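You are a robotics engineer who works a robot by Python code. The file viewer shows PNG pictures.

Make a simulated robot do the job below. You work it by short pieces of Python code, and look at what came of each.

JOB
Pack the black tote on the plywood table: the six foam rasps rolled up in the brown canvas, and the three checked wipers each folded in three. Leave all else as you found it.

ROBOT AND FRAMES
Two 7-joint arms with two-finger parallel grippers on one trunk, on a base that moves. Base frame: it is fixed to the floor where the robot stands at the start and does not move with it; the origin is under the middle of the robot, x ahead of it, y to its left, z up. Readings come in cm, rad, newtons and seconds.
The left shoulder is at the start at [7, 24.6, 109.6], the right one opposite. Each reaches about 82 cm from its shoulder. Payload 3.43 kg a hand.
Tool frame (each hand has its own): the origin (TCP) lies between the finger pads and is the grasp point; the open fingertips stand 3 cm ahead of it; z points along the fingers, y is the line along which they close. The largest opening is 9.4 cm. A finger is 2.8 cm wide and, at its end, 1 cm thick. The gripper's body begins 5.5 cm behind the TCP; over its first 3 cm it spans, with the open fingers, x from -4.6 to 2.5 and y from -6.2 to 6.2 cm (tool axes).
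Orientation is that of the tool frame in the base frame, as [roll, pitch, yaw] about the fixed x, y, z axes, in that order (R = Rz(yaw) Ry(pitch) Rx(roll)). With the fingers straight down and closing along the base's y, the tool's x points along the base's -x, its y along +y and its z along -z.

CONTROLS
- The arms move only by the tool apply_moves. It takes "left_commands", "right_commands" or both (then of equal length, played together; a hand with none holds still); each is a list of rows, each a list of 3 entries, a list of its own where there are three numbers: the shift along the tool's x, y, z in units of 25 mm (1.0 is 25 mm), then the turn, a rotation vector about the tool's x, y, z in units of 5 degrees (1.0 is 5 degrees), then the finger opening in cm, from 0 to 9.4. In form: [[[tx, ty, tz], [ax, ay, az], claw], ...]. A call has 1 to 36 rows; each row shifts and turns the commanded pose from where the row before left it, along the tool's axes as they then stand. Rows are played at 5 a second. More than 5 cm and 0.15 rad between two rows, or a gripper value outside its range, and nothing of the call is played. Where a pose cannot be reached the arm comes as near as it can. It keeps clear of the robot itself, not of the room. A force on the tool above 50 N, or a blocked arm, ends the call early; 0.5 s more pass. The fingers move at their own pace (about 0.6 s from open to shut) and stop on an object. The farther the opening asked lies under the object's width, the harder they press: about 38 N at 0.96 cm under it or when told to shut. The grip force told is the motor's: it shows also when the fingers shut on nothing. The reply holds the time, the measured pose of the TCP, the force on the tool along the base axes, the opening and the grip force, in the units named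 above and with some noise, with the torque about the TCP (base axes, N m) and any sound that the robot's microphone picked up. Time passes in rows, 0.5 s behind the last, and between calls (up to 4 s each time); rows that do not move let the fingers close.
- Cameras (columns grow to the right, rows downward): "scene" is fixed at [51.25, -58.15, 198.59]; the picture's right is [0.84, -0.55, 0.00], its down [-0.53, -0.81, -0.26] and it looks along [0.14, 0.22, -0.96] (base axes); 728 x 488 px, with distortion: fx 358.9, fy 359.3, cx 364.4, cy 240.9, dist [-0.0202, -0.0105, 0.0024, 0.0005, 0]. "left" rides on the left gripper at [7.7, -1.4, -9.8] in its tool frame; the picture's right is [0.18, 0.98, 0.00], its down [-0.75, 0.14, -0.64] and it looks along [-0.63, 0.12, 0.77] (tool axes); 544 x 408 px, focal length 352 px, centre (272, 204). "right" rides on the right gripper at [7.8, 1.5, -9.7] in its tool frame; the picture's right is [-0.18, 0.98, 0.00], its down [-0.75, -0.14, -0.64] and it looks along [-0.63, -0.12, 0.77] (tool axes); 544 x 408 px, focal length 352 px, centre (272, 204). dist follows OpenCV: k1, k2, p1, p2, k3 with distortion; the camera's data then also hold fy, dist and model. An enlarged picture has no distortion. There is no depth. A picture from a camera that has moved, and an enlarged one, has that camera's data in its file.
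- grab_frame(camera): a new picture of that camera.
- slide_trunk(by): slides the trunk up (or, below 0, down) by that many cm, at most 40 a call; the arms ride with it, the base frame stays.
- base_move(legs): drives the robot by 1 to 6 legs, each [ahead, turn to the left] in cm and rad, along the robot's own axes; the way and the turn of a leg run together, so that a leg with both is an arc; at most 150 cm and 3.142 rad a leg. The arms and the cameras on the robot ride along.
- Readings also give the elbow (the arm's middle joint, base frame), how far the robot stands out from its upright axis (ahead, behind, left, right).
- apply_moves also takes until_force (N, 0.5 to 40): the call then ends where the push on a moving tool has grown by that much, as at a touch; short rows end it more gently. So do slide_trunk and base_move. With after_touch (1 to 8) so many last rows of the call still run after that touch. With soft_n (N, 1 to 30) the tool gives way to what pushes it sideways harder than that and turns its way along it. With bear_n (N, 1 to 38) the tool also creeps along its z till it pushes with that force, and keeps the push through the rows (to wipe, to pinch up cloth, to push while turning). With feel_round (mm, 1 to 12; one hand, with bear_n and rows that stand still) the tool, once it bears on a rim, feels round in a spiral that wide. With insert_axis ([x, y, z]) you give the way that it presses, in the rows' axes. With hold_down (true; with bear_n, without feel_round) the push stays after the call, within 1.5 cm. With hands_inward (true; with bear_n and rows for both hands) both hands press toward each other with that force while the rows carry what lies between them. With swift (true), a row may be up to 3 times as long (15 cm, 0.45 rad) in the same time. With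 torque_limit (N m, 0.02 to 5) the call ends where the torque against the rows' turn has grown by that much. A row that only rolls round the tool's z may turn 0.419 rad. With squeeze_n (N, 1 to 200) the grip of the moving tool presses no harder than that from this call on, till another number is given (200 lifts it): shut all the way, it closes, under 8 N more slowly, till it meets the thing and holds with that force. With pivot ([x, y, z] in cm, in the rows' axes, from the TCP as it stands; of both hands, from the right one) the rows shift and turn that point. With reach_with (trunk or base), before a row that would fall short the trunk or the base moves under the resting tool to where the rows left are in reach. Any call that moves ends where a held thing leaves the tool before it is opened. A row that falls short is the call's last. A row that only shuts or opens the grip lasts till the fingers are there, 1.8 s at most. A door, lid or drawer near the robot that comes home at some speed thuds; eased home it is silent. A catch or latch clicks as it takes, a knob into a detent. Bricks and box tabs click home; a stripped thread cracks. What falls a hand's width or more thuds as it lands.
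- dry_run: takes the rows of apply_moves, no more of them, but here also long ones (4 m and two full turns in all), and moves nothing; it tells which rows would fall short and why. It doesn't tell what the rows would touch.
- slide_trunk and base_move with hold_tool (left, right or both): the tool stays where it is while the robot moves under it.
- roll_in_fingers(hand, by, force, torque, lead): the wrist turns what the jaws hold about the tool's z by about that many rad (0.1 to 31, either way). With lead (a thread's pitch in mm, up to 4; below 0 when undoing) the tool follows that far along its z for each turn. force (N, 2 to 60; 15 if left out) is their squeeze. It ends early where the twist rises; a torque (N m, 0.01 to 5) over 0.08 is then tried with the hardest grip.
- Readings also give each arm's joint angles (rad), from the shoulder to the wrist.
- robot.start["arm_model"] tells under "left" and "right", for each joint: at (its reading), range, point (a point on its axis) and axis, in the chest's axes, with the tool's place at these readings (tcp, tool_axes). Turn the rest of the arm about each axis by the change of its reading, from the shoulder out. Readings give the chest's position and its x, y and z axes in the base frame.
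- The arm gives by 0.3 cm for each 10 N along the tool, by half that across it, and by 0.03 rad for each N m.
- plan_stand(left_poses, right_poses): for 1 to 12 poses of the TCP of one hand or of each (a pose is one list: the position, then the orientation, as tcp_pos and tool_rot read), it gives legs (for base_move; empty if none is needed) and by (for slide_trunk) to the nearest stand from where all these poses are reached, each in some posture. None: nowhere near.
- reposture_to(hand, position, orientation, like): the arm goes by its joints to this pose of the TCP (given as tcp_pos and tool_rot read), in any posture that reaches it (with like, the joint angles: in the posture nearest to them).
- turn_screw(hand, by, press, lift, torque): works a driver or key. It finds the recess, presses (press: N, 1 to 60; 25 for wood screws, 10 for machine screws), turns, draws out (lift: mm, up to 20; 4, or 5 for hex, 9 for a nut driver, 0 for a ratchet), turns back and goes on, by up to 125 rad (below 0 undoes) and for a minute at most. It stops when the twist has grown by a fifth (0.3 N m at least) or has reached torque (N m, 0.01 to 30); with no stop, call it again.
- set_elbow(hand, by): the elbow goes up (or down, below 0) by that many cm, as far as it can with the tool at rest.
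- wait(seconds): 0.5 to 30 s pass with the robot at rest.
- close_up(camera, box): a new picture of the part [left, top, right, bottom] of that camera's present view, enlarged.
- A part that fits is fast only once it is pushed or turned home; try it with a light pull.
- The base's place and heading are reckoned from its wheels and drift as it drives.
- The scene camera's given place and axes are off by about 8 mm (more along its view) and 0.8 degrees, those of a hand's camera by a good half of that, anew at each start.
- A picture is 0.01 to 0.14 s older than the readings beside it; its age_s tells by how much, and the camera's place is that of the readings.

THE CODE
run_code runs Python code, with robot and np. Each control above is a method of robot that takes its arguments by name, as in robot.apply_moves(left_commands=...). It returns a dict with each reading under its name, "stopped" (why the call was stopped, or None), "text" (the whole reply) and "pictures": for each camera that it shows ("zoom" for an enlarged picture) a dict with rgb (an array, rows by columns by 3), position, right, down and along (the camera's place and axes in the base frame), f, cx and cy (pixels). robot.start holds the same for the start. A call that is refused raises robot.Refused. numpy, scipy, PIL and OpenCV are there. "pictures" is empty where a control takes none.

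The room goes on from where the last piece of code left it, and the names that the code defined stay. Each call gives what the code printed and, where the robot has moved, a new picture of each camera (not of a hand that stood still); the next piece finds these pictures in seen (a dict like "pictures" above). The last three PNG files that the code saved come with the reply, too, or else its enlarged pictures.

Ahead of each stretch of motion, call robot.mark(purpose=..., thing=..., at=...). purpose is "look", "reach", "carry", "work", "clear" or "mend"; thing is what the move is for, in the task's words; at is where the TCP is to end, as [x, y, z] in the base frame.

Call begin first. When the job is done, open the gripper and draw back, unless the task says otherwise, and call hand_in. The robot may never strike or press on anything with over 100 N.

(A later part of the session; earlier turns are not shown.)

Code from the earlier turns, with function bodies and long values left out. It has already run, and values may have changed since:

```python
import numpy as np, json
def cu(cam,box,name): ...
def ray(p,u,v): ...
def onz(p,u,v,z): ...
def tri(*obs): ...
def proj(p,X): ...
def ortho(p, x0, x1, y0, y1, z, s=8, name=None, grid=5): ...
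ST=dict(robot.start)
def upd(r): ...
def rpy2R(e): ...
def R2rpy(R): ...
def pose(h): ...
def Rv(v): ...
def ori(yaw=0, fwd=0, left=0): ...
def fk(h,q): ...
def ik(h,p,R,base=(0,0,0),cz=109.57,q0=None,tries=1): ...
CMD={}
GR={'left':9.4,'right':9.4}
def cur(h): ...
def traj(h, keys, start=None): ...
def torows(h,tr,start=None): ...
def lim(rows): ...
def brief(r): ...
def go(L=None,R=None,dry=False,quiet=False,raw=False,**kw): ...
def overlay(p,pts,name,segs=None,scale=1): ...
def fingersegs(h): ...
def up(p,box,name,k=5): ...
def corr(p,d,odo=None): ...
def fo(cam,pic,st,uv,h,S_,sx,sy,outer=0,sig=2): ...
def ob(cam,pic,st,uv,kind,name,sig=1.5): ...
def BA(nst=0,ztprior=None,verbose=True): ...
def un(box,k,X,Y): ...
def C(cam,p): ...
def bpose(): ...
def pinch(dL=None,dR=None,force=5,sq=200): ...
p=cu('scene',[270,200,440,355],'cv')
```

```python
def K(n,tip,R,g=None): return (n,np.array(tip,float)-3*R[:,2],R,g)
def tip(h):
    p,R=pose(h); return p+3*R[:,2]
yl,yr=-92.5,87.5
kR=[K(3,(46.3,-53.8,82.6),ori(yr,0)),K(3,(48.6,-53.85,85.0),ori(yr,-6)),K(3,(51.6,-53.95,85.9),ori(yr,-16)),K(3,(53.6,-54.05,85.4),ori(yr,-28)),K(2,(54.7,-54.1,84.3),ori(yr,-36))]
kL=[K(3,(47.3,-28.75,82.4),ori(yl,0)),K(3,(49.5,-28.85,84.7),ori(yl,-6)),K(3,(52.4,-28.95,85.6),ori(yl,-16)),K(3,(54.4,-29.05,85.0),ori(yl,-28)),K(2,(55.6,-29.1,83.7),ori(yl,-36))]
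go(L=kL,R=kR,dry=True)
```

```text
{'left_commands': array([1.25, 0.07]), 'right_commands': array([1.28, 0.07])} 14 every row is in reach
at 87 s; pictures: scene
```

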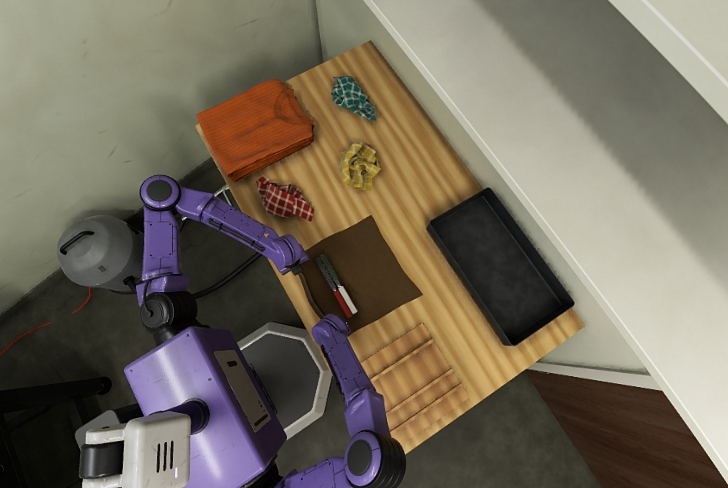

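```python
robot.mark(purpose='work',thing='brown canvas round the rasps',at=list(map(float,kR[-1][1])))
r=go(L=kL,R=kR)
p=cu('scene',[280,235,390,345],'cv')
```

```text
t 90.0 stopped: None
  left [57.41, -29.07, 86.0] [-2.515, 0.019, 1.538] F [-1.2, -1.5, 0.5] w 0.18 38.3 q [1.801, 0.62, 0.955, 1.323, -0.197, -2.103, -0.349]
  right [56.52, -54.09, 86.55] [2.513, -0.024, -1.604] F [0.1, 1.7, 1.3] w 0.18 38.1 q [1.756, -0.017, 0.942, 0.988, 0.075, -1.998, -0.124]
  ["left joints allow a turn about the tool's z of: [3.316, -4.189]", "right joints allow a turn about the tool's z of: [3.491, -3.665]"]
at 90 s; pictures: scene, right, left, cv.png
```

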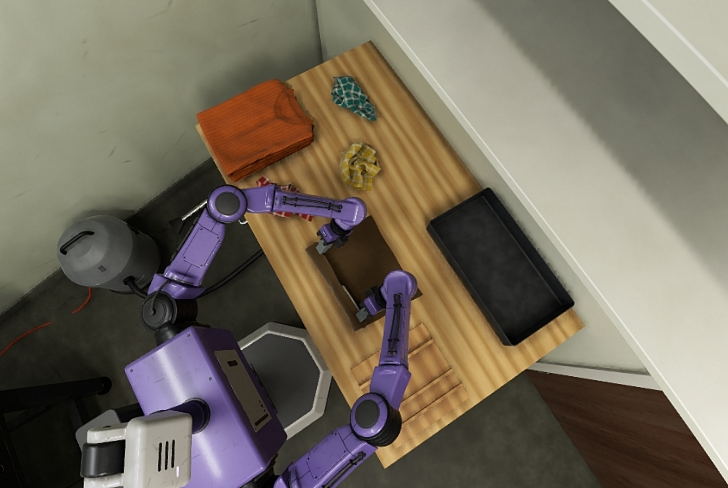

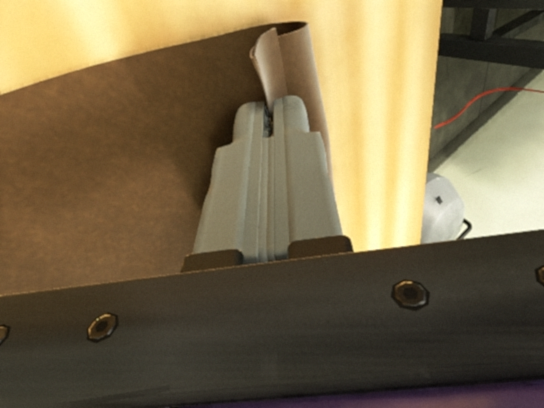

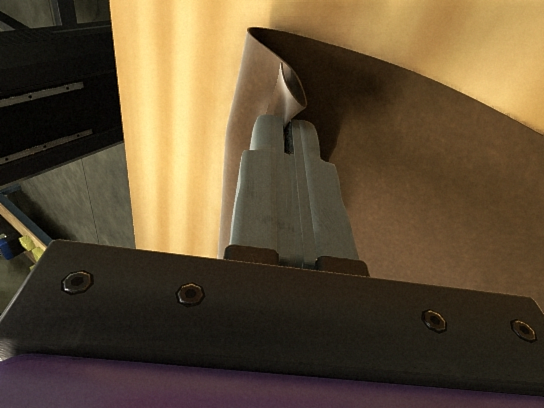

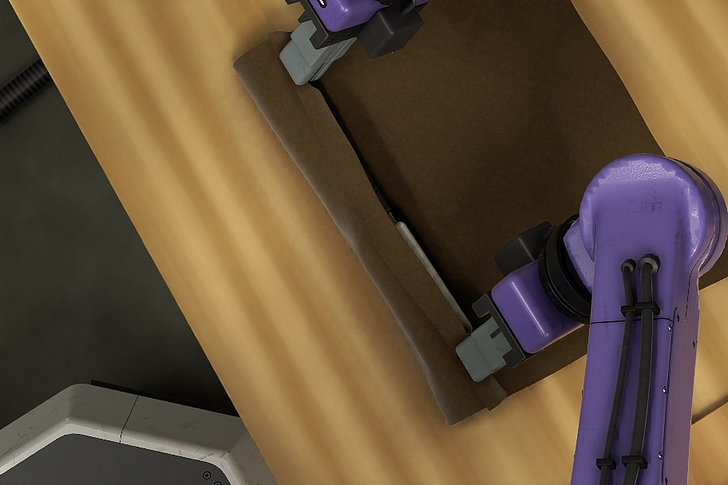

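```python
ortho(C('scene',p),44,66,-62,-22,82.5,s=24,name='a',grid=2)
cu('right',[140,0,400,195],'b'); cu('left',[160,0,420,195],'c')
```

```text
at 90 s; pictures: a.png, b.png, c.png
```

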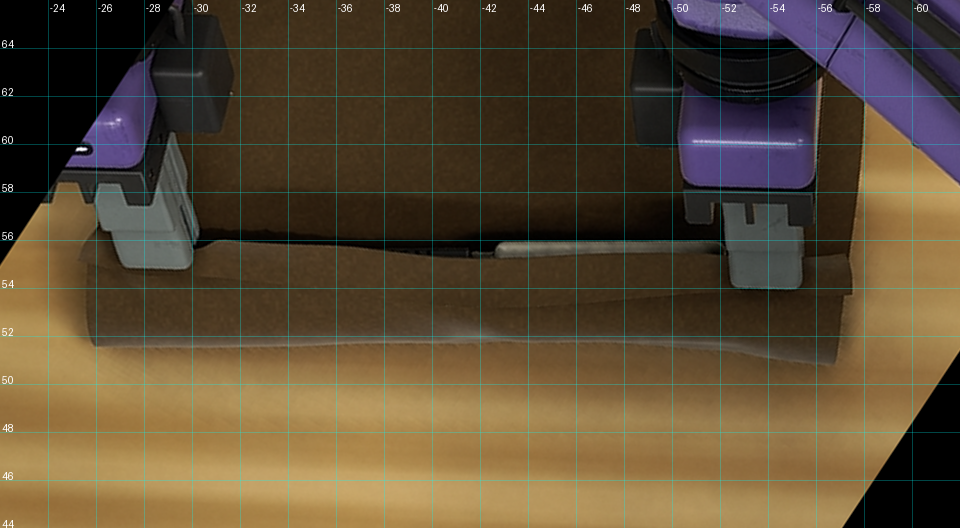

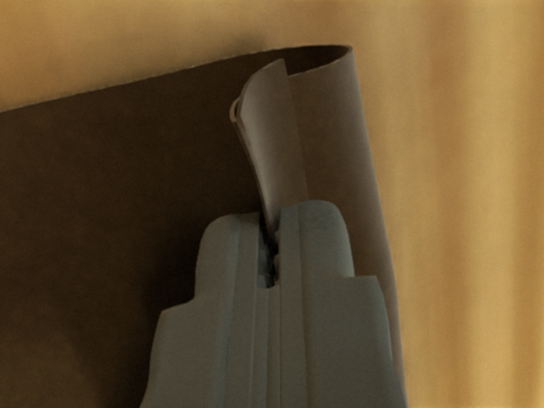

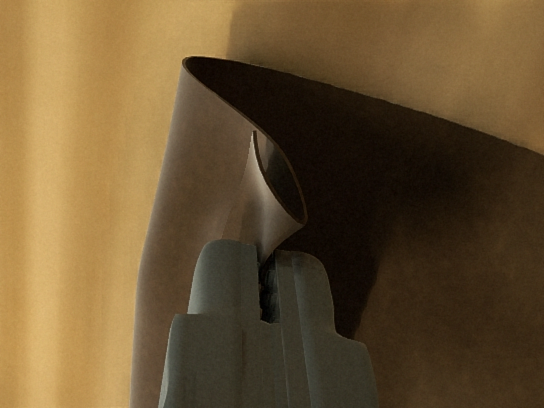

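```python
robot.mark(purpose='clear',thing='brown canvas',at=[62,-29.3,87])
kL=[K(2,(55.6,-29.1,83.7),ori(yl,-36),1.6),K(3,(58.2,-29.2,83.8),ori(yl,-32),None),K(3,(61,-29.3,84.8),ori(yl,-20),2.8)]
r=go(L=kL)
p=cu('scene',[280,235,390,345],'cv')
```

```text
t 92.4 stopped: None
  left [62.02, -29.21, 87.46] [-2.794, 0.01, 1.534] F [-0.5, 0.0, 0.0] w 2.78 0.2 q [1.834, 0.661, 1.04, 1.354, -0.476, -1.894, -0.428]
  right [56.53, -54.11, 86.55] [2.513, -0.024, -1.604] F [0.0, 0.7, 0.9] w 0.18 37.9 q [1.759, -0.017, 0.942, 0.99, 0.075, -1.998, -0.122]
  ["left joints allow a turn about the tool's z of: [3.316, -4.363]"]
at 92 s; pictures: scene, left, cv.png
```

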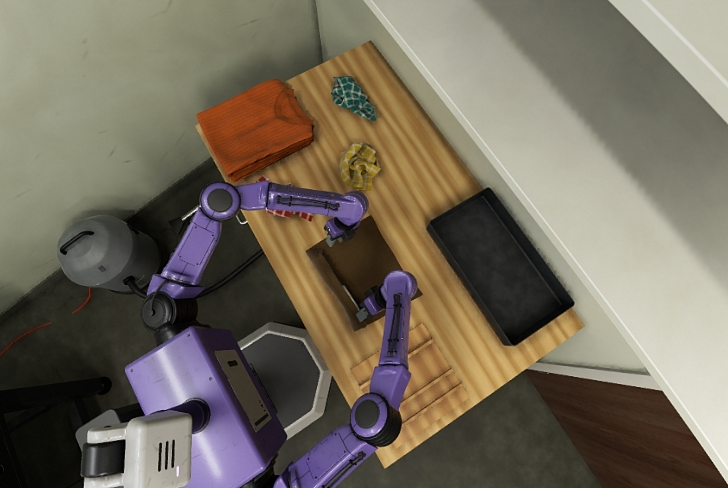

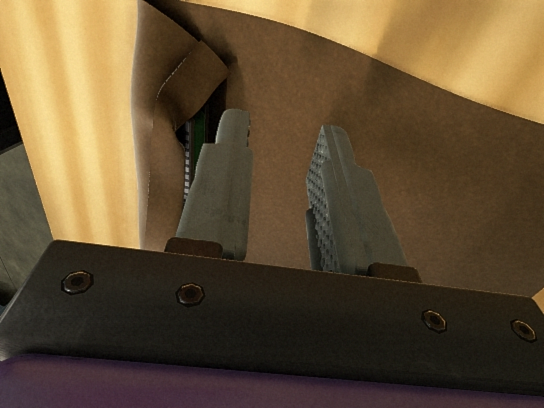

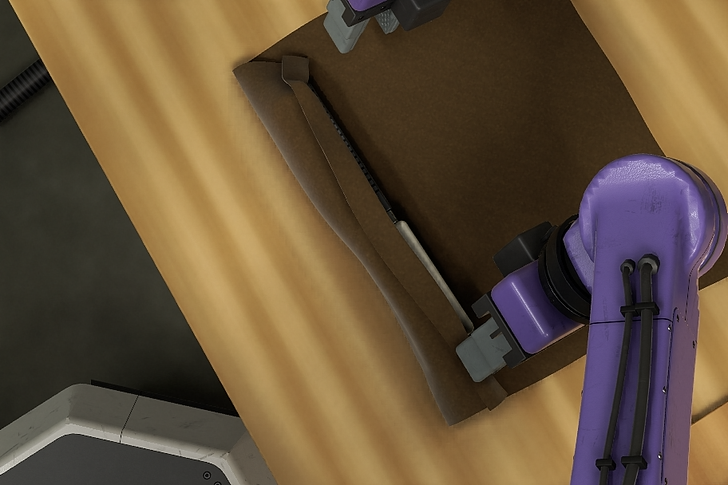

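```python
robot.mark(purpose='reach',thing='brown canvas, far edge',at=[74.1,-55.6,83.6])
kR=[K(2,(54.7,-54.1,84.3),ori(yr,-36),1.6),K(3,(57.5,-54.2,84.5),ori(yr,-32),None),K(3,(62,-54.6,85.2),ori(yr,-15),2.8),K(4,(69.6,-55.5,83.5),ori(yr,0),None)]
kL=[K(5,(65,-29.8,85),ori(yl,-10),None),K(7,(70.6,-30.45,83.5),ori(yl,0),None)]
go(L=kL,R=kR,dry=True)
r=go(L=kL,R=kR)
r=upd(robot.base_move(legs=[[4.5,0]])); CMD.clear(); brief(r); print(ST['robot x, y, heading'],ST['chest position'])
p=cu('scene',[280,205,420,345],'cv')
```

```text
{'left_commands': array([0.94, 0.04]), 'right_commands': array([2.18, 0.1 ])} 12 every row is in reach
t 95.3 stopped: None
  left [70.67, -30.36, 86.29] [-3.14, -0.007, 1.531] F [-0.4, -0.7, 0.4] w 2.78 0.1 q [1.759, 0.586, 1.121, 1.218, -0.84, -1.566, -0.574]
  right [69.69, -55.44, 86.31] [3.138, -0.002, -1.606] F [-0.3, 0.3, -0.2] w 2.78 0.1 q [1.813, -0.037, 0.894, 0.902, -0.499, -1.464, -0.387]
  ["left joints allow a turn about the tool's z of: [2.618, -4.538]", "right joints allow a turn about the tool's z of: [3.665, -2.793]"]
t 97.1 stopped: None
  left [75.29, -30.41, 86.27] [3.14, -0.002, 1.531] F [-0.1, -0.2, 0.2] w 2.78 0.1 q [1.761, 0.592, 1.121, 1.227, -0.845, -1.557, -0.576]
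  right [74.33, -55.5, 86.28] [3.138, -0.002, -1.607] F [-0.2, 0.6, 0.1] w 2.78 0.1 q [1.815, -0.037, 0.894, 0.904, -0.499, -1.463, -0.386]
[13.75, -53.49, -0.011] [13.66, -53.32, 109.67]
at 97 s; pictures: scene, right, left, cv.png
```

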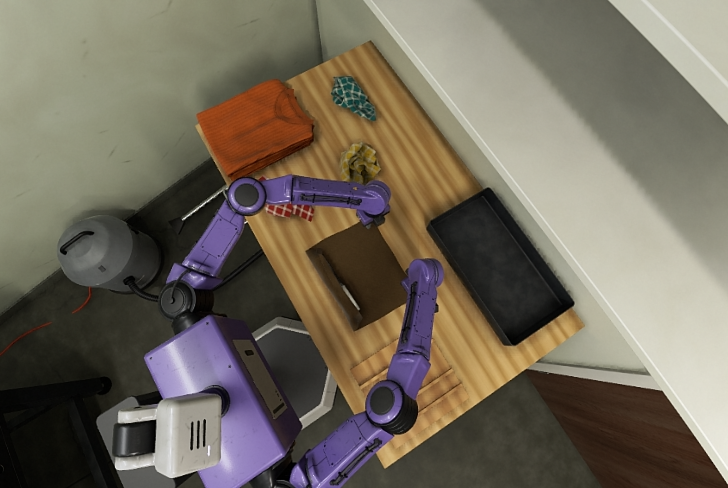

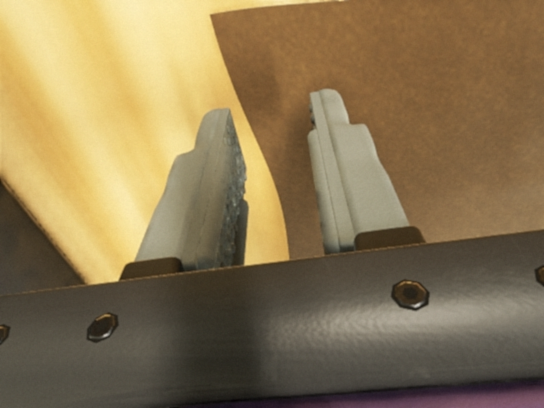

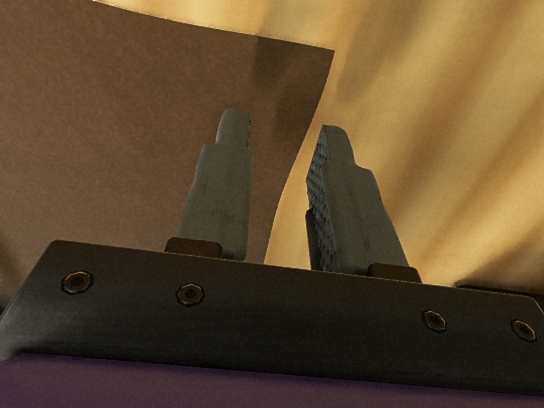

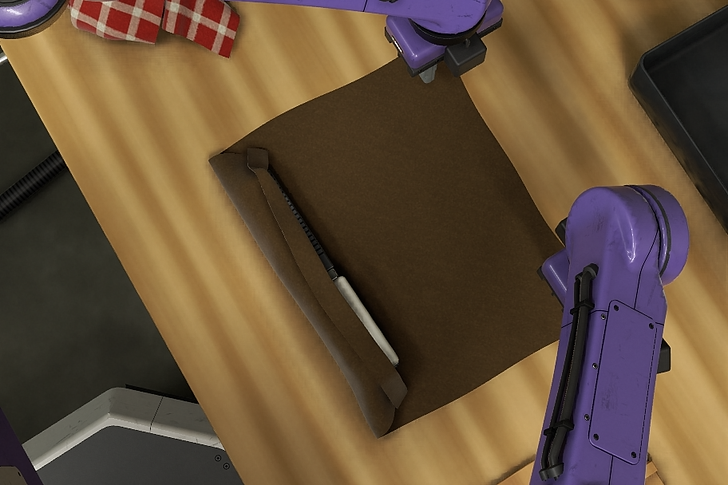

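```python
ortho(C('scene',p),44,66,-62,-22,83,s=24,name='a',grid=2)
cl,cr=C('left',seen['left']),C('right',seen['right'])
print([onz(cl,*q,80.1)[:2] for q in[(335,50),(312,125),(290,175),(277,210)]])
print([onz(cr,*q,80.1)[:2] for q in[(211,14),(232,80),(258,145),(281,200)]])
```

```text
[array([ 77.22, -27.02]), array([ 77.02, -30.66]), array([ 76.49, -33.82]), array([ 76.18, -36.47])]
[array([ 76.07, -59.47]), array([ 76.02, -56.79]), array([ 75.71, -53.38]), array([ 75.31, -49.67])]
at 97 s; pictures: a.png
```

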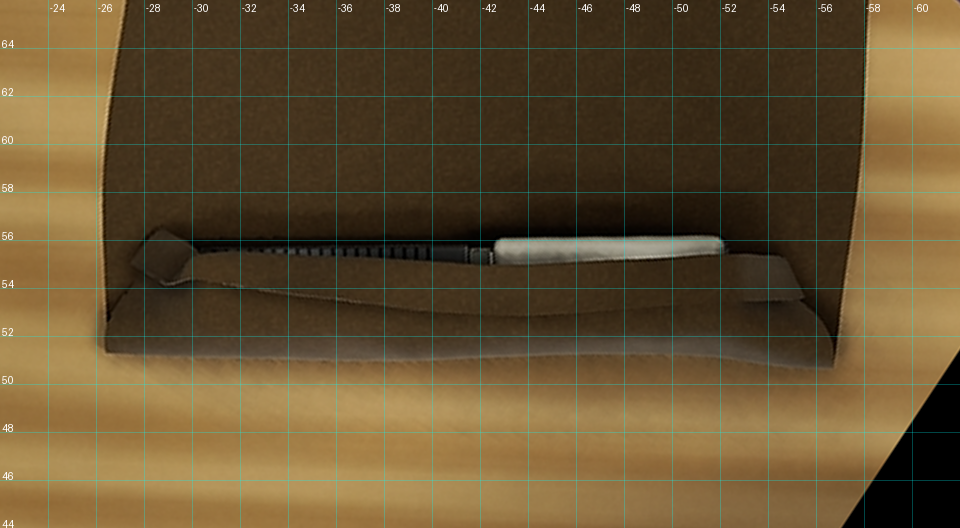

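```python
def wrap2():
    R_=[(3,(70.2,-55.45,87.0)),(3,(65.9,-55.3,92.6)),(3,(59.6,-55.0,96.0)),(3,(53.8,-54.8,96.5)),(3,(48.4,-54.6,94.3)),(3,(44.7,-54.4,90.0)),(3,(43.1,-54.3,84.7)),(3,(43.5,-54.3,80.9))]
    L_=[(3,(71.3,-30.45,87.1)),(3,(66.9,-30.3,92.8)),(3,(60.4,-30.0,96.3)),(3,(54.0,-29.8,96.9)),(3,(48.2,-29.6,94.5)),(3,(44.2,-29.4,89.9)),(3,(42.5,-29.3,84.4)),(3,(42.8,-29.3,80.9))]
    return [K(n,t,ori(yl,0)) for n,t in L_],[K(n,t,ori(yr,0)) for n,t in R_]
kL,kR=wrap2()
go(L=[(2,(74,-30.5,83.15),None,None)]+kL,R=[(2,(72.9,-55.5,83.15),None,None)]+kR,dry=True)
```

```text
{'left_commands': array([3.02, 0.  ]), 'right_commands': array([2.97, 0.  ])} 26 left hand would fall short: row 19, 20, 21, 22, 23 (row 19: joint 4 at its end (1 is at the shoulder); short by 0.9 cm and 0.0 rad; the last pose is in reach with the trunk moved by 10.0 cm; with reach_with the robot looks for a place from which the rows are in reach)
at 97 s; pictures: scene
```

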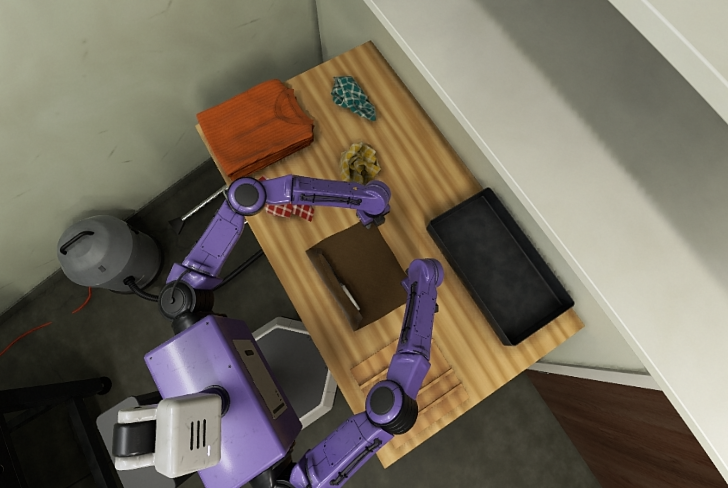

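```python
robot.mark(purpose='work',thing='brown canvas, far edge',at=[72.9,-55.5,83.1])
r=go(L=[(4,(75.1,-30.5,83.35),ori(yl,0),None)],R=[(4,(74.0,-55.5,83.35),ori(yr,0),None)],quiet=True)
r=go(L=[(3,None,None,None)],R=[(3,None,None,None)],bear_n=5,quiet=True); print(ST['left_ft_force'],ST['right_ft_force'],ST['left_tcp_pos'],ST['right_tcp_pos'])
r=pinch((-1.2,0,0),(-1.2,0,0))
p=cu('scene',[280,205,420,345],'cv')
```

```text
[0.6, -0.1, 4.0] [0.2, 0.4, 5.1] [75.06, -30.48, 83.11] [73.95, -55.53, 83.15]
t 101.0 stopped: None
  left [73.86, -30.57, 83.11] [3.131, 0.0, 1.532] F [1.3, -1.4, 4.6] w 0.19 38.6 q [1.735, 0.616, 1.08, 1.293, -0.909, -1.452, -0.574]
  right [72.72, -55.44, 83.15] [3.138, 0.002, -1.618] F [0.4, 0.6, 5.3] w 0.18 38.5 q [1.801, -0.024, 0.852, 0.991, -0.545, -1.351, -0.372]
  ["left joints allow a turn about the tool's z of: [2.443, -4.538]", "right joints allow a turn about the tool's z of: [3.665, -2.793]"]
at 101 s; pictures: scene, right, left, cv.png
```

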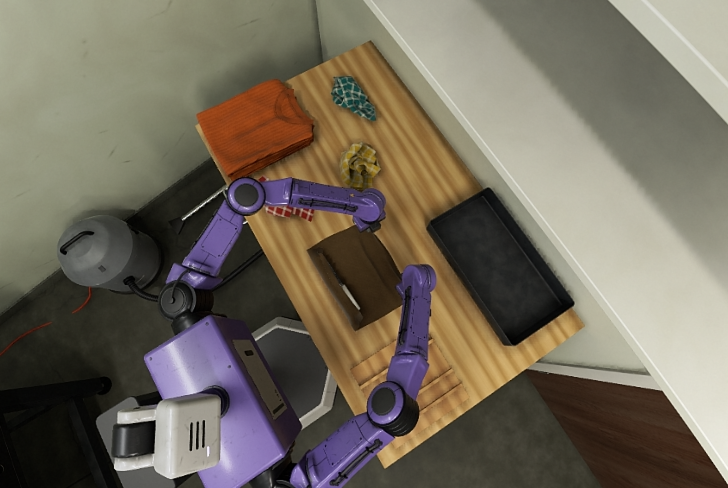

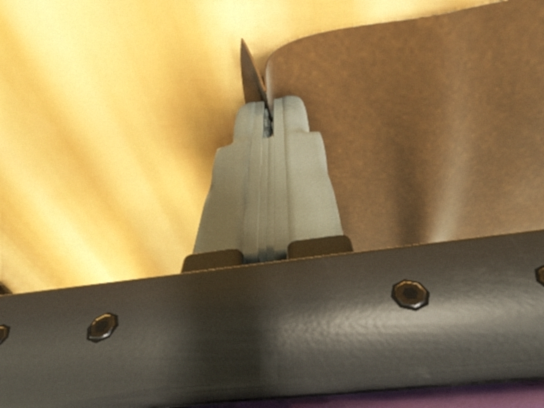

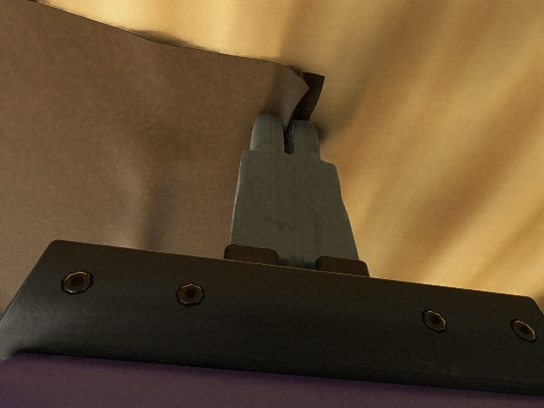

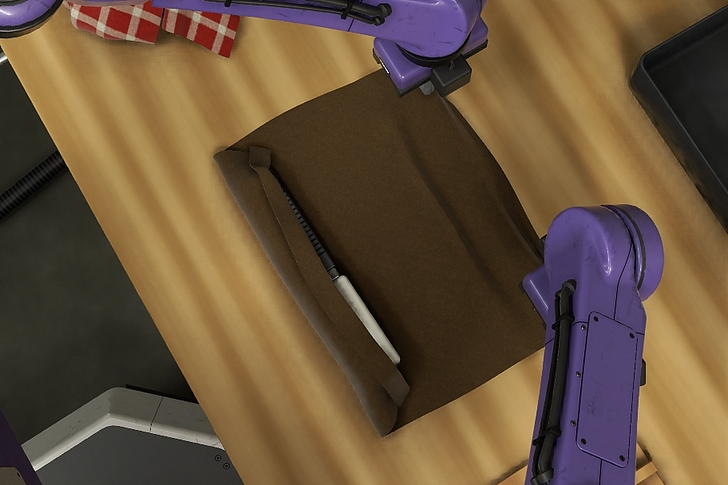

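```python
R_=[(3,(70.2,-55.45,87.0),0),(3,(65.9,-55.3,92.6),0),(3,(59.6,-55.0,96.0),0),(3,(53.8,-54.8,96.4),-4),(3,(48.5,-54.6,94.2),-11),(3,(44.9,-54.4,89.9),-15)]
L_=[(3,(71.3,-30.5,87.1),0),(3,(66.9,-30.35,92.8),0),(3,(60.4,-30.05,96.2),0),(3,(54.0,-29.85,96.7),-4),(3,(48.4,-29.65,94.3),-11),(3,(44.5,-29.45,89.7),-15)]
kL=[K(n,t,ori(yl,f)) for n,t,f in L_]; kR=[K(n,t,ori(yr,f)) for n,t,f in R_]
go(L=kL,R=kR,dry=True)
robot.mark(purpose='work',thing='brown canvas round the rasps',at=list(map(float,kR[-1][1])))
r=go(L=kL,R=kR)
p=cu('scene',[280,235,390,345],'cv')
```

```text
{'left_commands': array([2.79, 0.04]), 'right_commands': array([2.73, 0.04])} 18 every row is in reach
t 105.1 stopped: None
  left [45.36, -29.3, 92.63] [-2.876, 0.016, 1.527] F [0.1, -4.1, 0.3] w 0.18 38.2 q [2.307, 1.243, 0.853, 2.363, -0.593, -1.874, 0.0]
  right [45.62, -54.43, 92.47] [2.883, -0.01, -1.611] F [0.2, 3.9, 0.3] w 0.17 37.2 q [2.316, 0.22, 0.972, 2.023, -0.34, -1.239, 0.038]
  ["left joints allow a turn about the tool's z of: [3.142, -4.538]", "right joints allow a turn about the tool's z of: [2.618, -4.363]"]
at 105 s; pictures: scene, right, left, cv.png
```

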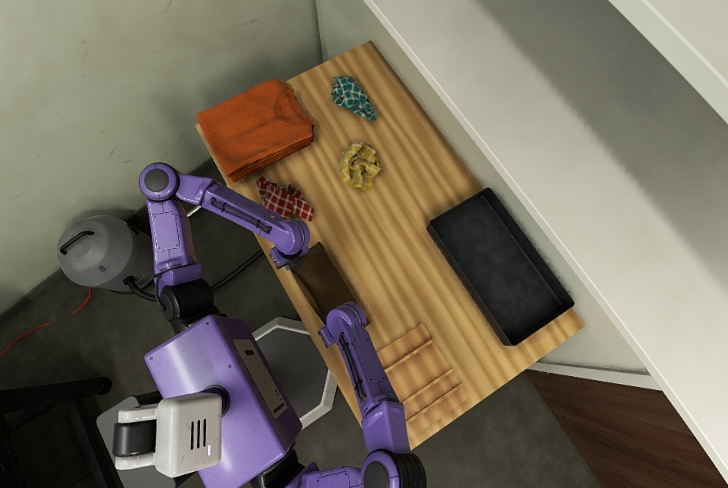

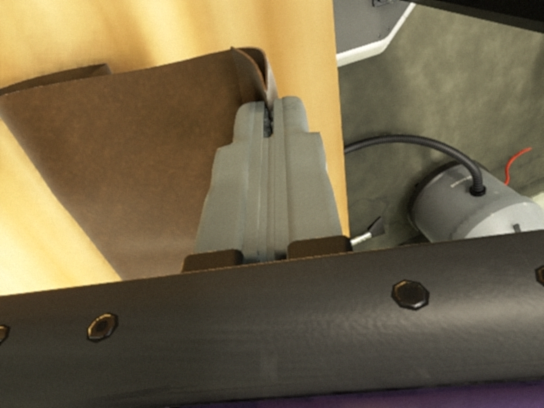

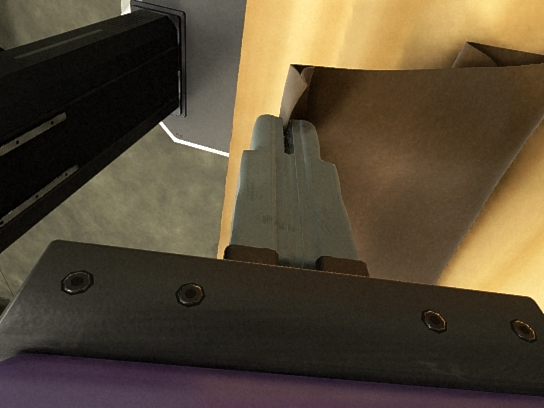

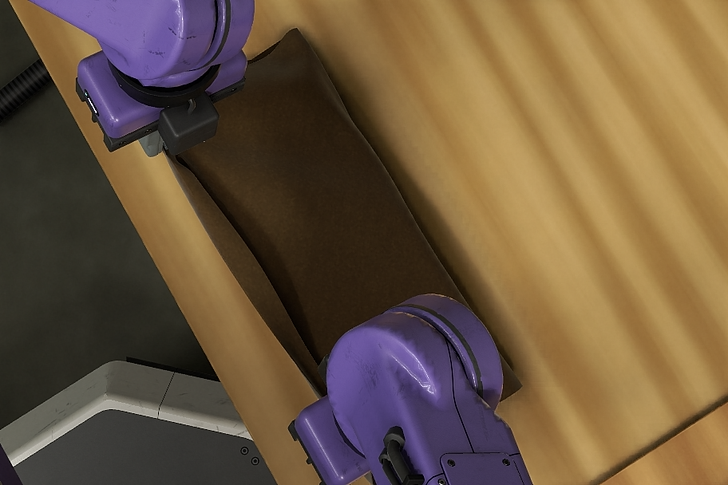

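```python
ortho(C('scene',p),40,64,-62,-22,82,s=24,name='a',grid=2)
```

```text
at 105 s; pictures: a.png
```

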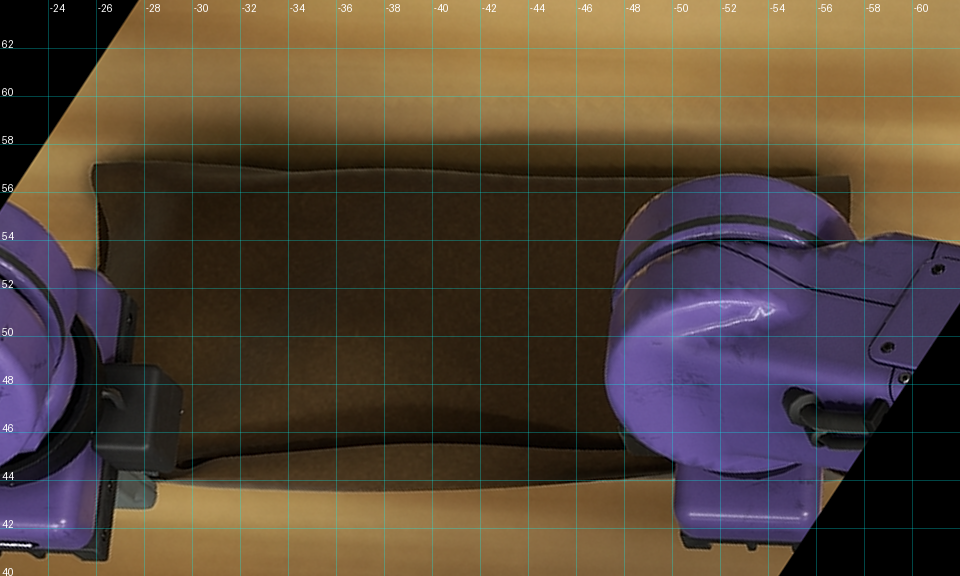

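```python
R_=[(3,(43.1,-54.15,84.9),-15),(3,(43.2,-54.1,80.9),-15)]
L_=[(3,(42.4,-29.5,84.6),-15),(3,(42.4,-29.5,80.9),-15)]
kL=[K(n,t,ori(yl,f)) for n,t,f in L_]; kR=[K(n,t,ori(yr,f)) for n,t,f in R_]
go(L=kL,R=kR,dry=True)
robot.mark(purpose='work',thing='brown canvas round the rasps',at=list(map(float,kR[-1][1])))
r=go(L=kL,R=kR)
p=cu('scene',[280,235,390,345],'cv')
ortho(C('scene',p),40,64,-62,-22,82,s=24,name='a',grid=2)
```

```text
{'left_commands': array([2.16, 0.  ]), 'right_commands': array([2.06, 0.  ])} 6 every row is in reach
t 107.1 stopped: None
  left [43.21, -29.32, 83.77] [-2.875, 0.012, 1.527] F [0.5, -2.2, 1.2] w 0.19 38.1 q [2.059, 1.257, 0.789, 2.403, -0.967, -1.646, -0.061]
  right [43.99, -54.25, 83.43] [2.883, -0.012, -1.611] F [0.4, 2.0, 1.4] w 0.18 38.3 q [2.162, 0.098, 0.86, 2.035, -0.569, -0.983, 0.035]
  ["left joints allow a turn about the tool's z of: [2.967, -4.887]", "right joints allow a turn about the tool's z of: [1.92, -4.189]"]
at 107 s; pictures: scene, right, left, cv.png, a.png
```

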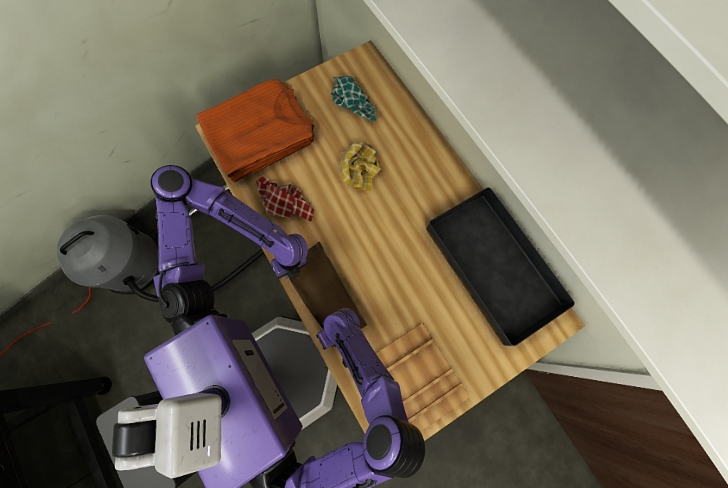

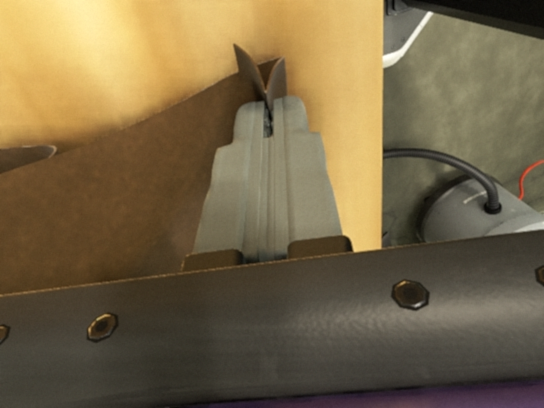

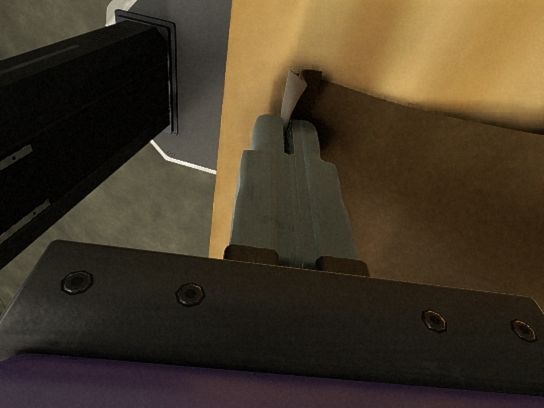

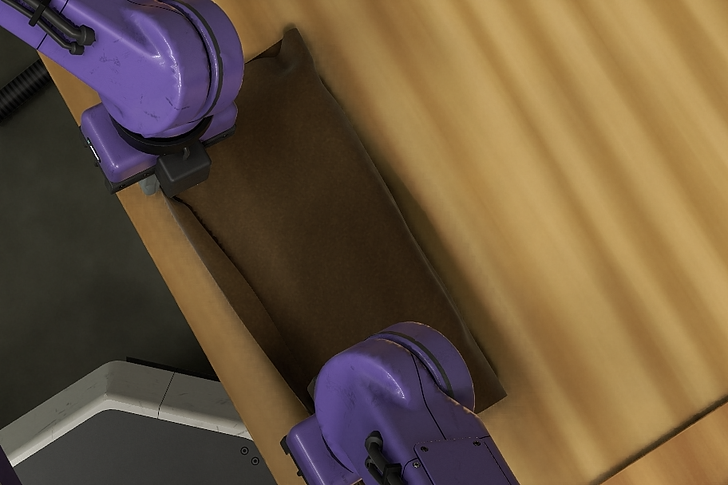

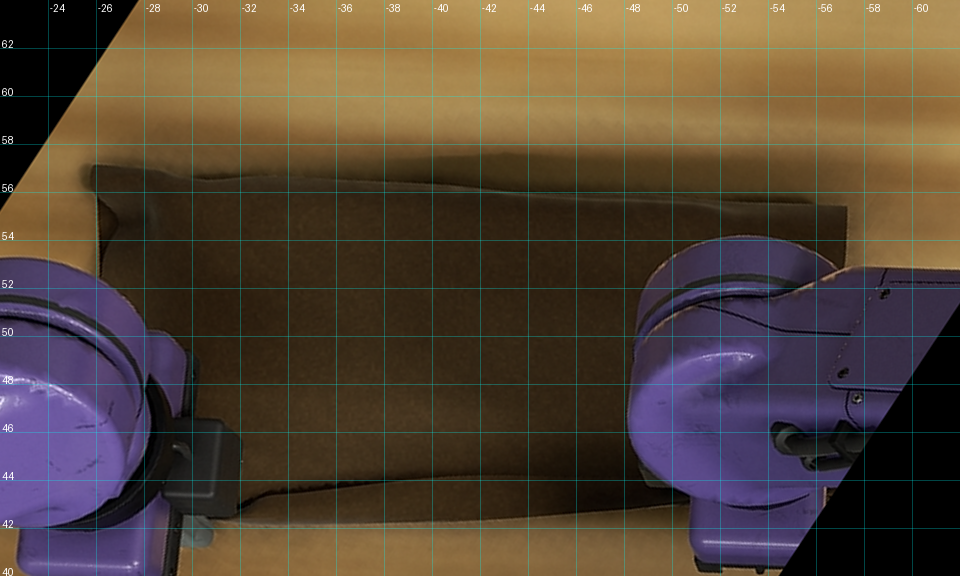

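```python
robot.mark(purpose='reach',thing='canvas roll',at=[53.3,-49.5,89])
kL=[K(2,(42.4,-29.5,80.9),ori(yl,-15),1.8),K(3,(43.2,-29.6,85),ori(yl,-14),None),K(6,(54.0,-33.5,87),ori(yl,0),7.5)]
kR=[K(2,(43.2,-54.1,80.9),ori(yr,-15),1.8),K(3,(44,-54.0,85),ori(yr,-14),None),K(6,(53.3,-49.8,87),ori(yr,0),7.5)]
go(L=kL,R=kR,dry=True)
r=go(L=kL,R=kR)
p=cu('scene',[280,235,390,345],'cv')
```

```text
{'left_commands': array([2.42, 0.04]), 'right_commands': array([2.14, 0.04])} 11 every row is in reach
t 110.2 stopped: None
  left [54.05, -33.37, 89.95] [-3.128, 0.0, 1.525] F [-0.3, -0.1, 0.0] w 7.52 0.0 q [2.117, 1.005, 0.965, 2.203, -0.942, -1.559, -0.058]
  right [53.22, -49.87, 89.62] [-3.14, -0.002, -1.613] F [-0.6, 0.3, -0.4] w 7.54 0.1 q [2.276, 0.005, 0.92, 1.81, -0.572, -1.089, 0.066]
  ["left joints allow a turn about the tool's z of: [3.142, -4.712]", "right joints allow a turn about the tool's z of: [1.571, -4.014]"]
at 110 s; pictures: scene, right, left, cv.png
```

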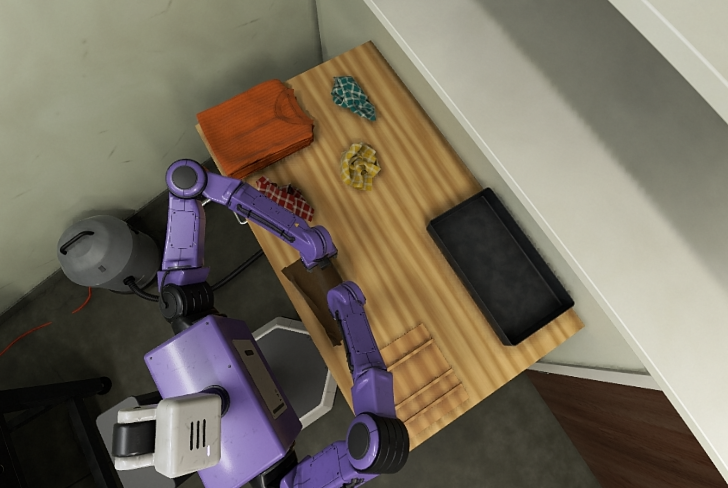

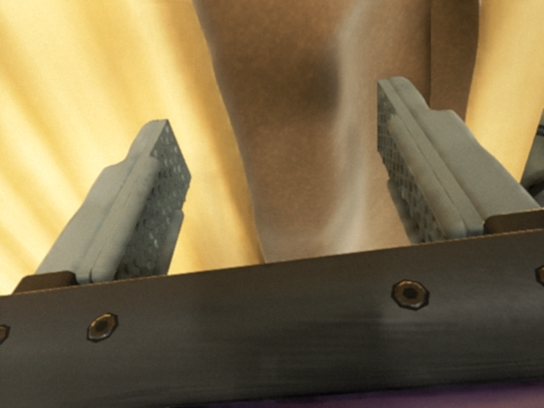

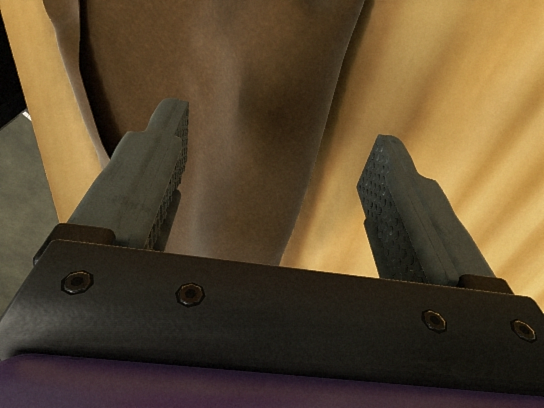

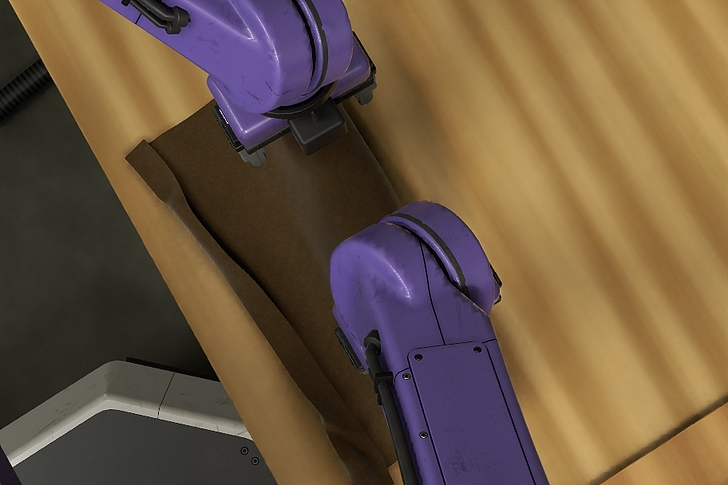

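```python
cl,cr=C('left',seen['left']),C('right',seen['right'])
ortho(cr,44,62,-58,-40,83.3,s=30,name='a',grid=2)
ortho(cl,44,62,-44,-26,83,s=30,name='b',grid=2)
ortho(C('scene',p),40,64,-62,-22,81,s=24,name='c',grid=2)
```

```text
at 110 s; pictures: a.png, b.png, c.png
```

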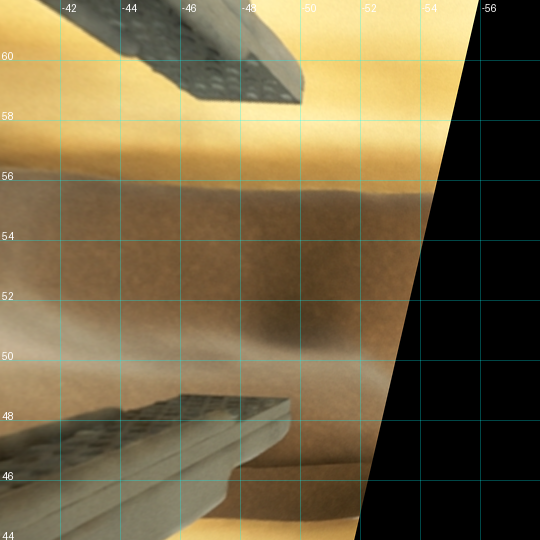

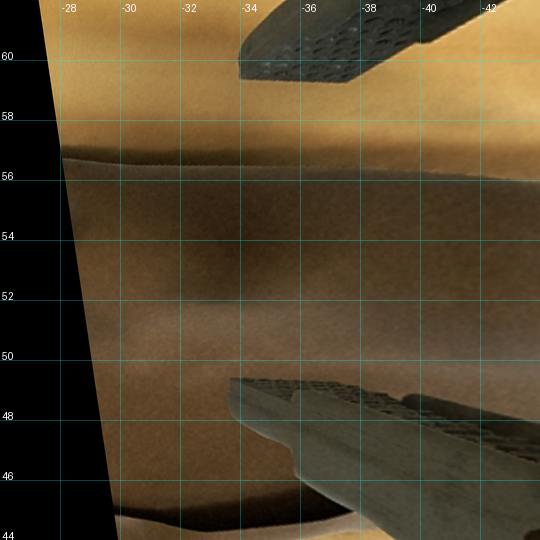

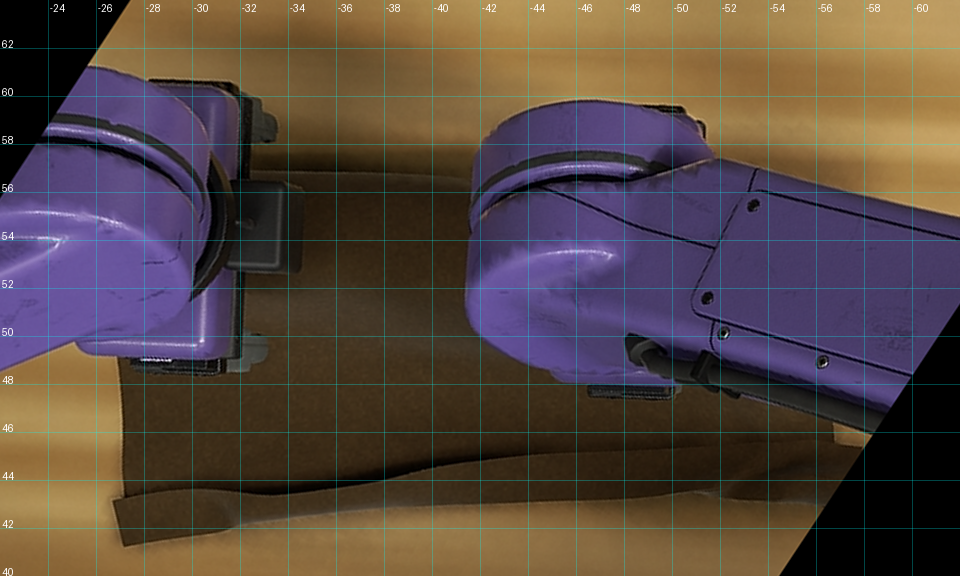

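```python
kL=[K(6,(54.2,-33.5,80.6),ori(yl,0))]; kR=[K(6,(53.25,-49.7,80.6),ori(yr,0))]
r=go(L=kL,R=kR,quiet=True); print(ST['left_ft_force'],ST['right_ft_force'],tip('left'),tip('right'))
if max(ST['left_ft_force'][2],ST['right_ft_force'][2])<4:
    robot.mark(purpose='work',thing='canvas roll',at=[53.25,-49.7,83.6])
    r=go(L=[(3,None,None,0.0)],R=[(3,None,None,0.0)],squeeze_n=15)
p=cu('scene',[280,235,390,345],'cv')
```

```text
[0.2, -0.5, 0.8] [0.1, -0.1, 1.5] [ 54.17 -33.31  80.52] [ 53.25 -49.78  80.26]
t 114.5 stopped: None
  left [54.12, -33.35, 83.61] [-3.133, 0.004, 1.527] F [-0.4, -0.6, 3.1] w 3.84 13.6 q [1.965, 0.977, 0.923, 2.175, -1.152, -1.41, -0.079]
  right [53.26, -49.78, 83.37] [-3.133, 0.002, -1.616] F [1.3, 0.8, 3.2] w 4.27 13.9 q [2.169, -0.073, 0.836, 1.784, -0.705, -0.941, 0.079]
  ["left joints allow a turn about the tool's z of: [2.967, -4.712]", "right joints allow a turn about the tool's z of: [1.222, -3.491]"]
at 114 s; pictures: scene, right, left, cv.png
```

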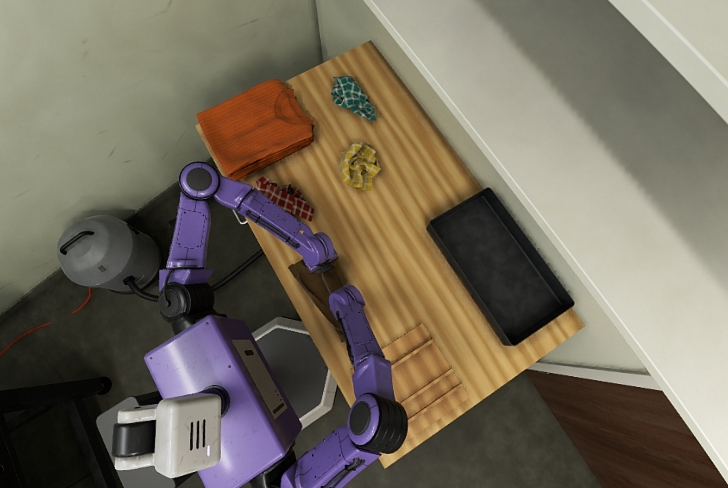

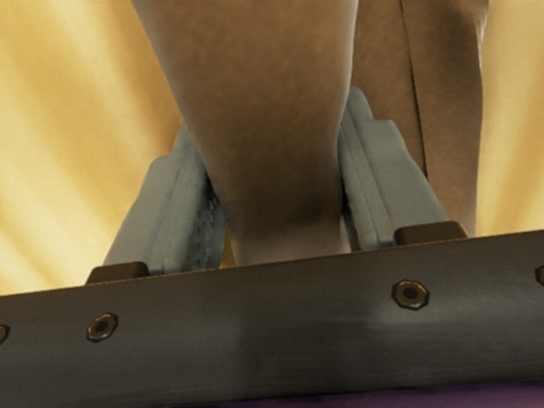

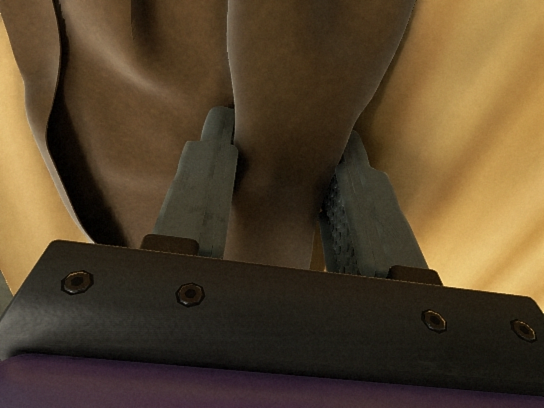

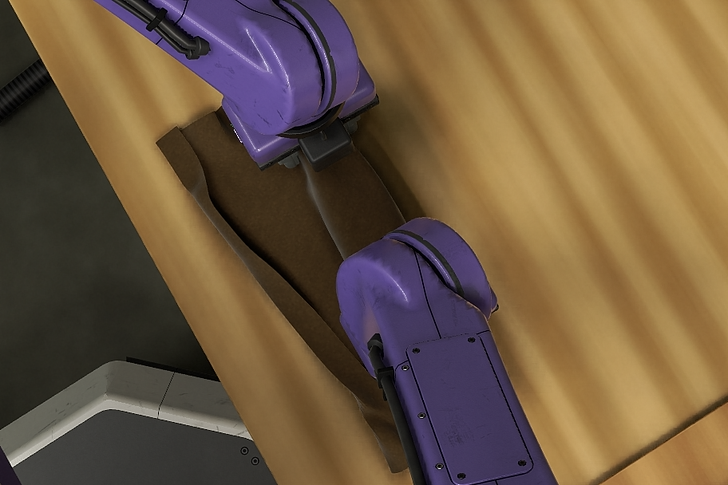

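```python
pl,Rl=cur('left'); pr,Rr_=cur('right')
ax=np.array([np.sin(np.radians(2.8)),np.cos(np.radians(2.8)),0])  # roll axis (toward +y)
cL=np.array([54.15,-33.4,81.85]); cR=np.array([53.3,-49.75,81.85])
def rolled(h,th,d,p0=None,R0_=None):
    c,p,R=(cL,pl,Rl) if h=='left' else (cR,pr,Rr_)
    Q=Rv(ax*np.radians(th)); return c+np.array(d)+Q@(p-c), Q@R
steps=[(3,15,(0.5,-1,1.0)),(3,35,(1.1,-2.4,1.8)),(4,60,(1.8,-4,2.25))]
kL=[(n,*rolled('left',th,d),None) for n,th,d in steps]; kR=[(n,*rolled('right',th,d),None) for n,th,d in steps]
go(L=kL,R=kR,dry=True)
print(kL[-1][1],kR[-1][1],kL[-1][2][:,2])
B,cz=bpose()
for h,k in(('left',kL),('right',kR)):
    e,q=ik(h,k[-1][1],k[-1][2],base=B,cz=cz,q0=ST[h+'_joint angles']); print(e,q,fk(h,q)[2][3:]+[B[0],B[1],cz])
```

```text
{'left_commands': array([0.67, 0.12]), 'right_commands': array([0.68, 0.12])} 10 every row is in reach
[ 57.49 -37.57  84.93] [ 56.59 -53.78  85.02] [-0.86  0.04 -0.5 ]
0.0008853477453556185 [ 1.72  0.26  0.76  1.12  0.44 -2.44 -0.13] [[ 49.01 -23.12 111.81]
 [ 58.4  -26.73 107.12]
 [ 73.75 -37.71  94.43]
 [ 68.99 -37.53  91.68]]
0.0002238962111406323 [ 1.56 -0.06  0.95  0.81  0.54 -2.44  0.13] [[ 49.24 -73.65 107.63]
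 [ 58.4  -68.37 104.22]
 [ 73.04 -53.92  94.52]
 [ 68.28 -53.75  91.77]]
at 114 s; pictures: scene
```

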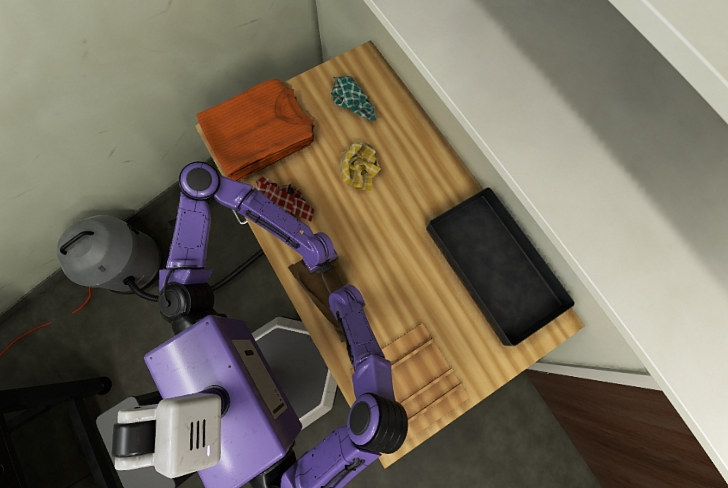

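```python
def handR(h,th): return Rv(ax*np.radians(th))@ori(-92.8 if h=='left' else 87.2)
def at(h,c,th,d):
    # fingertips d beyond the roll's centre c, hand leaning th (positive: wrist away from the robot)
    R=handR(h,th); return np.array(c)+R[:,2]*(d-3),R
def seq(d,th1):
    th2=th1-90
    a=[(1,*rolled('left',th1/2,np.array(d)/2),None),(1,*rolled('left',th1,d),None)]; b=[(1,*rolled('right',th1/2,np.array(d)/2),None),(1,*rolled('right',th1,d),None)]
    def reg(h,c): return [(1,*at(h,c,th1,-2.6),None),(1,*at(h,c,th1-20,-4),None),(1,*at(h,c,th1-45,-4),None),(1,*at(h,c,th2+15,-3.5),None),(1,*at(h,c,th2,-2),None),(1,*at(h,c,th2,1.4),None)]
    return a+reg('left',cL+d)+[(6,None,None,None)], b+[(6,None,None,None)]+reg('right',cR+d)
for d,th1 in [((1.8,-4,2.25),60),((1.0,-6,2.25),62),((1.8,-6.5,2.25),65)]:
    a,b=seq(np.array(d),th1); go(L=a,R=b,dry=True)
```

```text
{'left_commands': array([3.85, 0.52]), 'right_commands': array([3.85, 0.52])} 14 right hand would fall short: row 12 (row 12: the arm would meet the robot's body; short by 0.4 cm and 0.052 rad; another posture of the arm reaches the last pose; with reach_with the robot looks for a place from which the rows are in reach)
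{'left_commands': array([3.85, 0.54]), 'right_commands': array([3.85, 0.54])} 14 every row is in reach
{'left_commands': array([3.86, 0.57]), 'right_commands': array([3.88, 0.57])} 14 left hand would fall short: row 3 (row 3: joint 6 at its end (1 is at the shoulder); short by 1.0 cm and 0.0 rad; another posture of the arm reaches the last pose; with reach_with the robot looks for a place from which the rows are in reach)
right hand would fall short: row 9, 13 (row 9: joint 6 at its end (1 is at the shoulder); short by 1.7 cm and 0.0 rad; another posture of the arm reaches the last pose; with reach_with the robot looks for a place from which the rows are in reach)
at 114 s; pictures: scene
```

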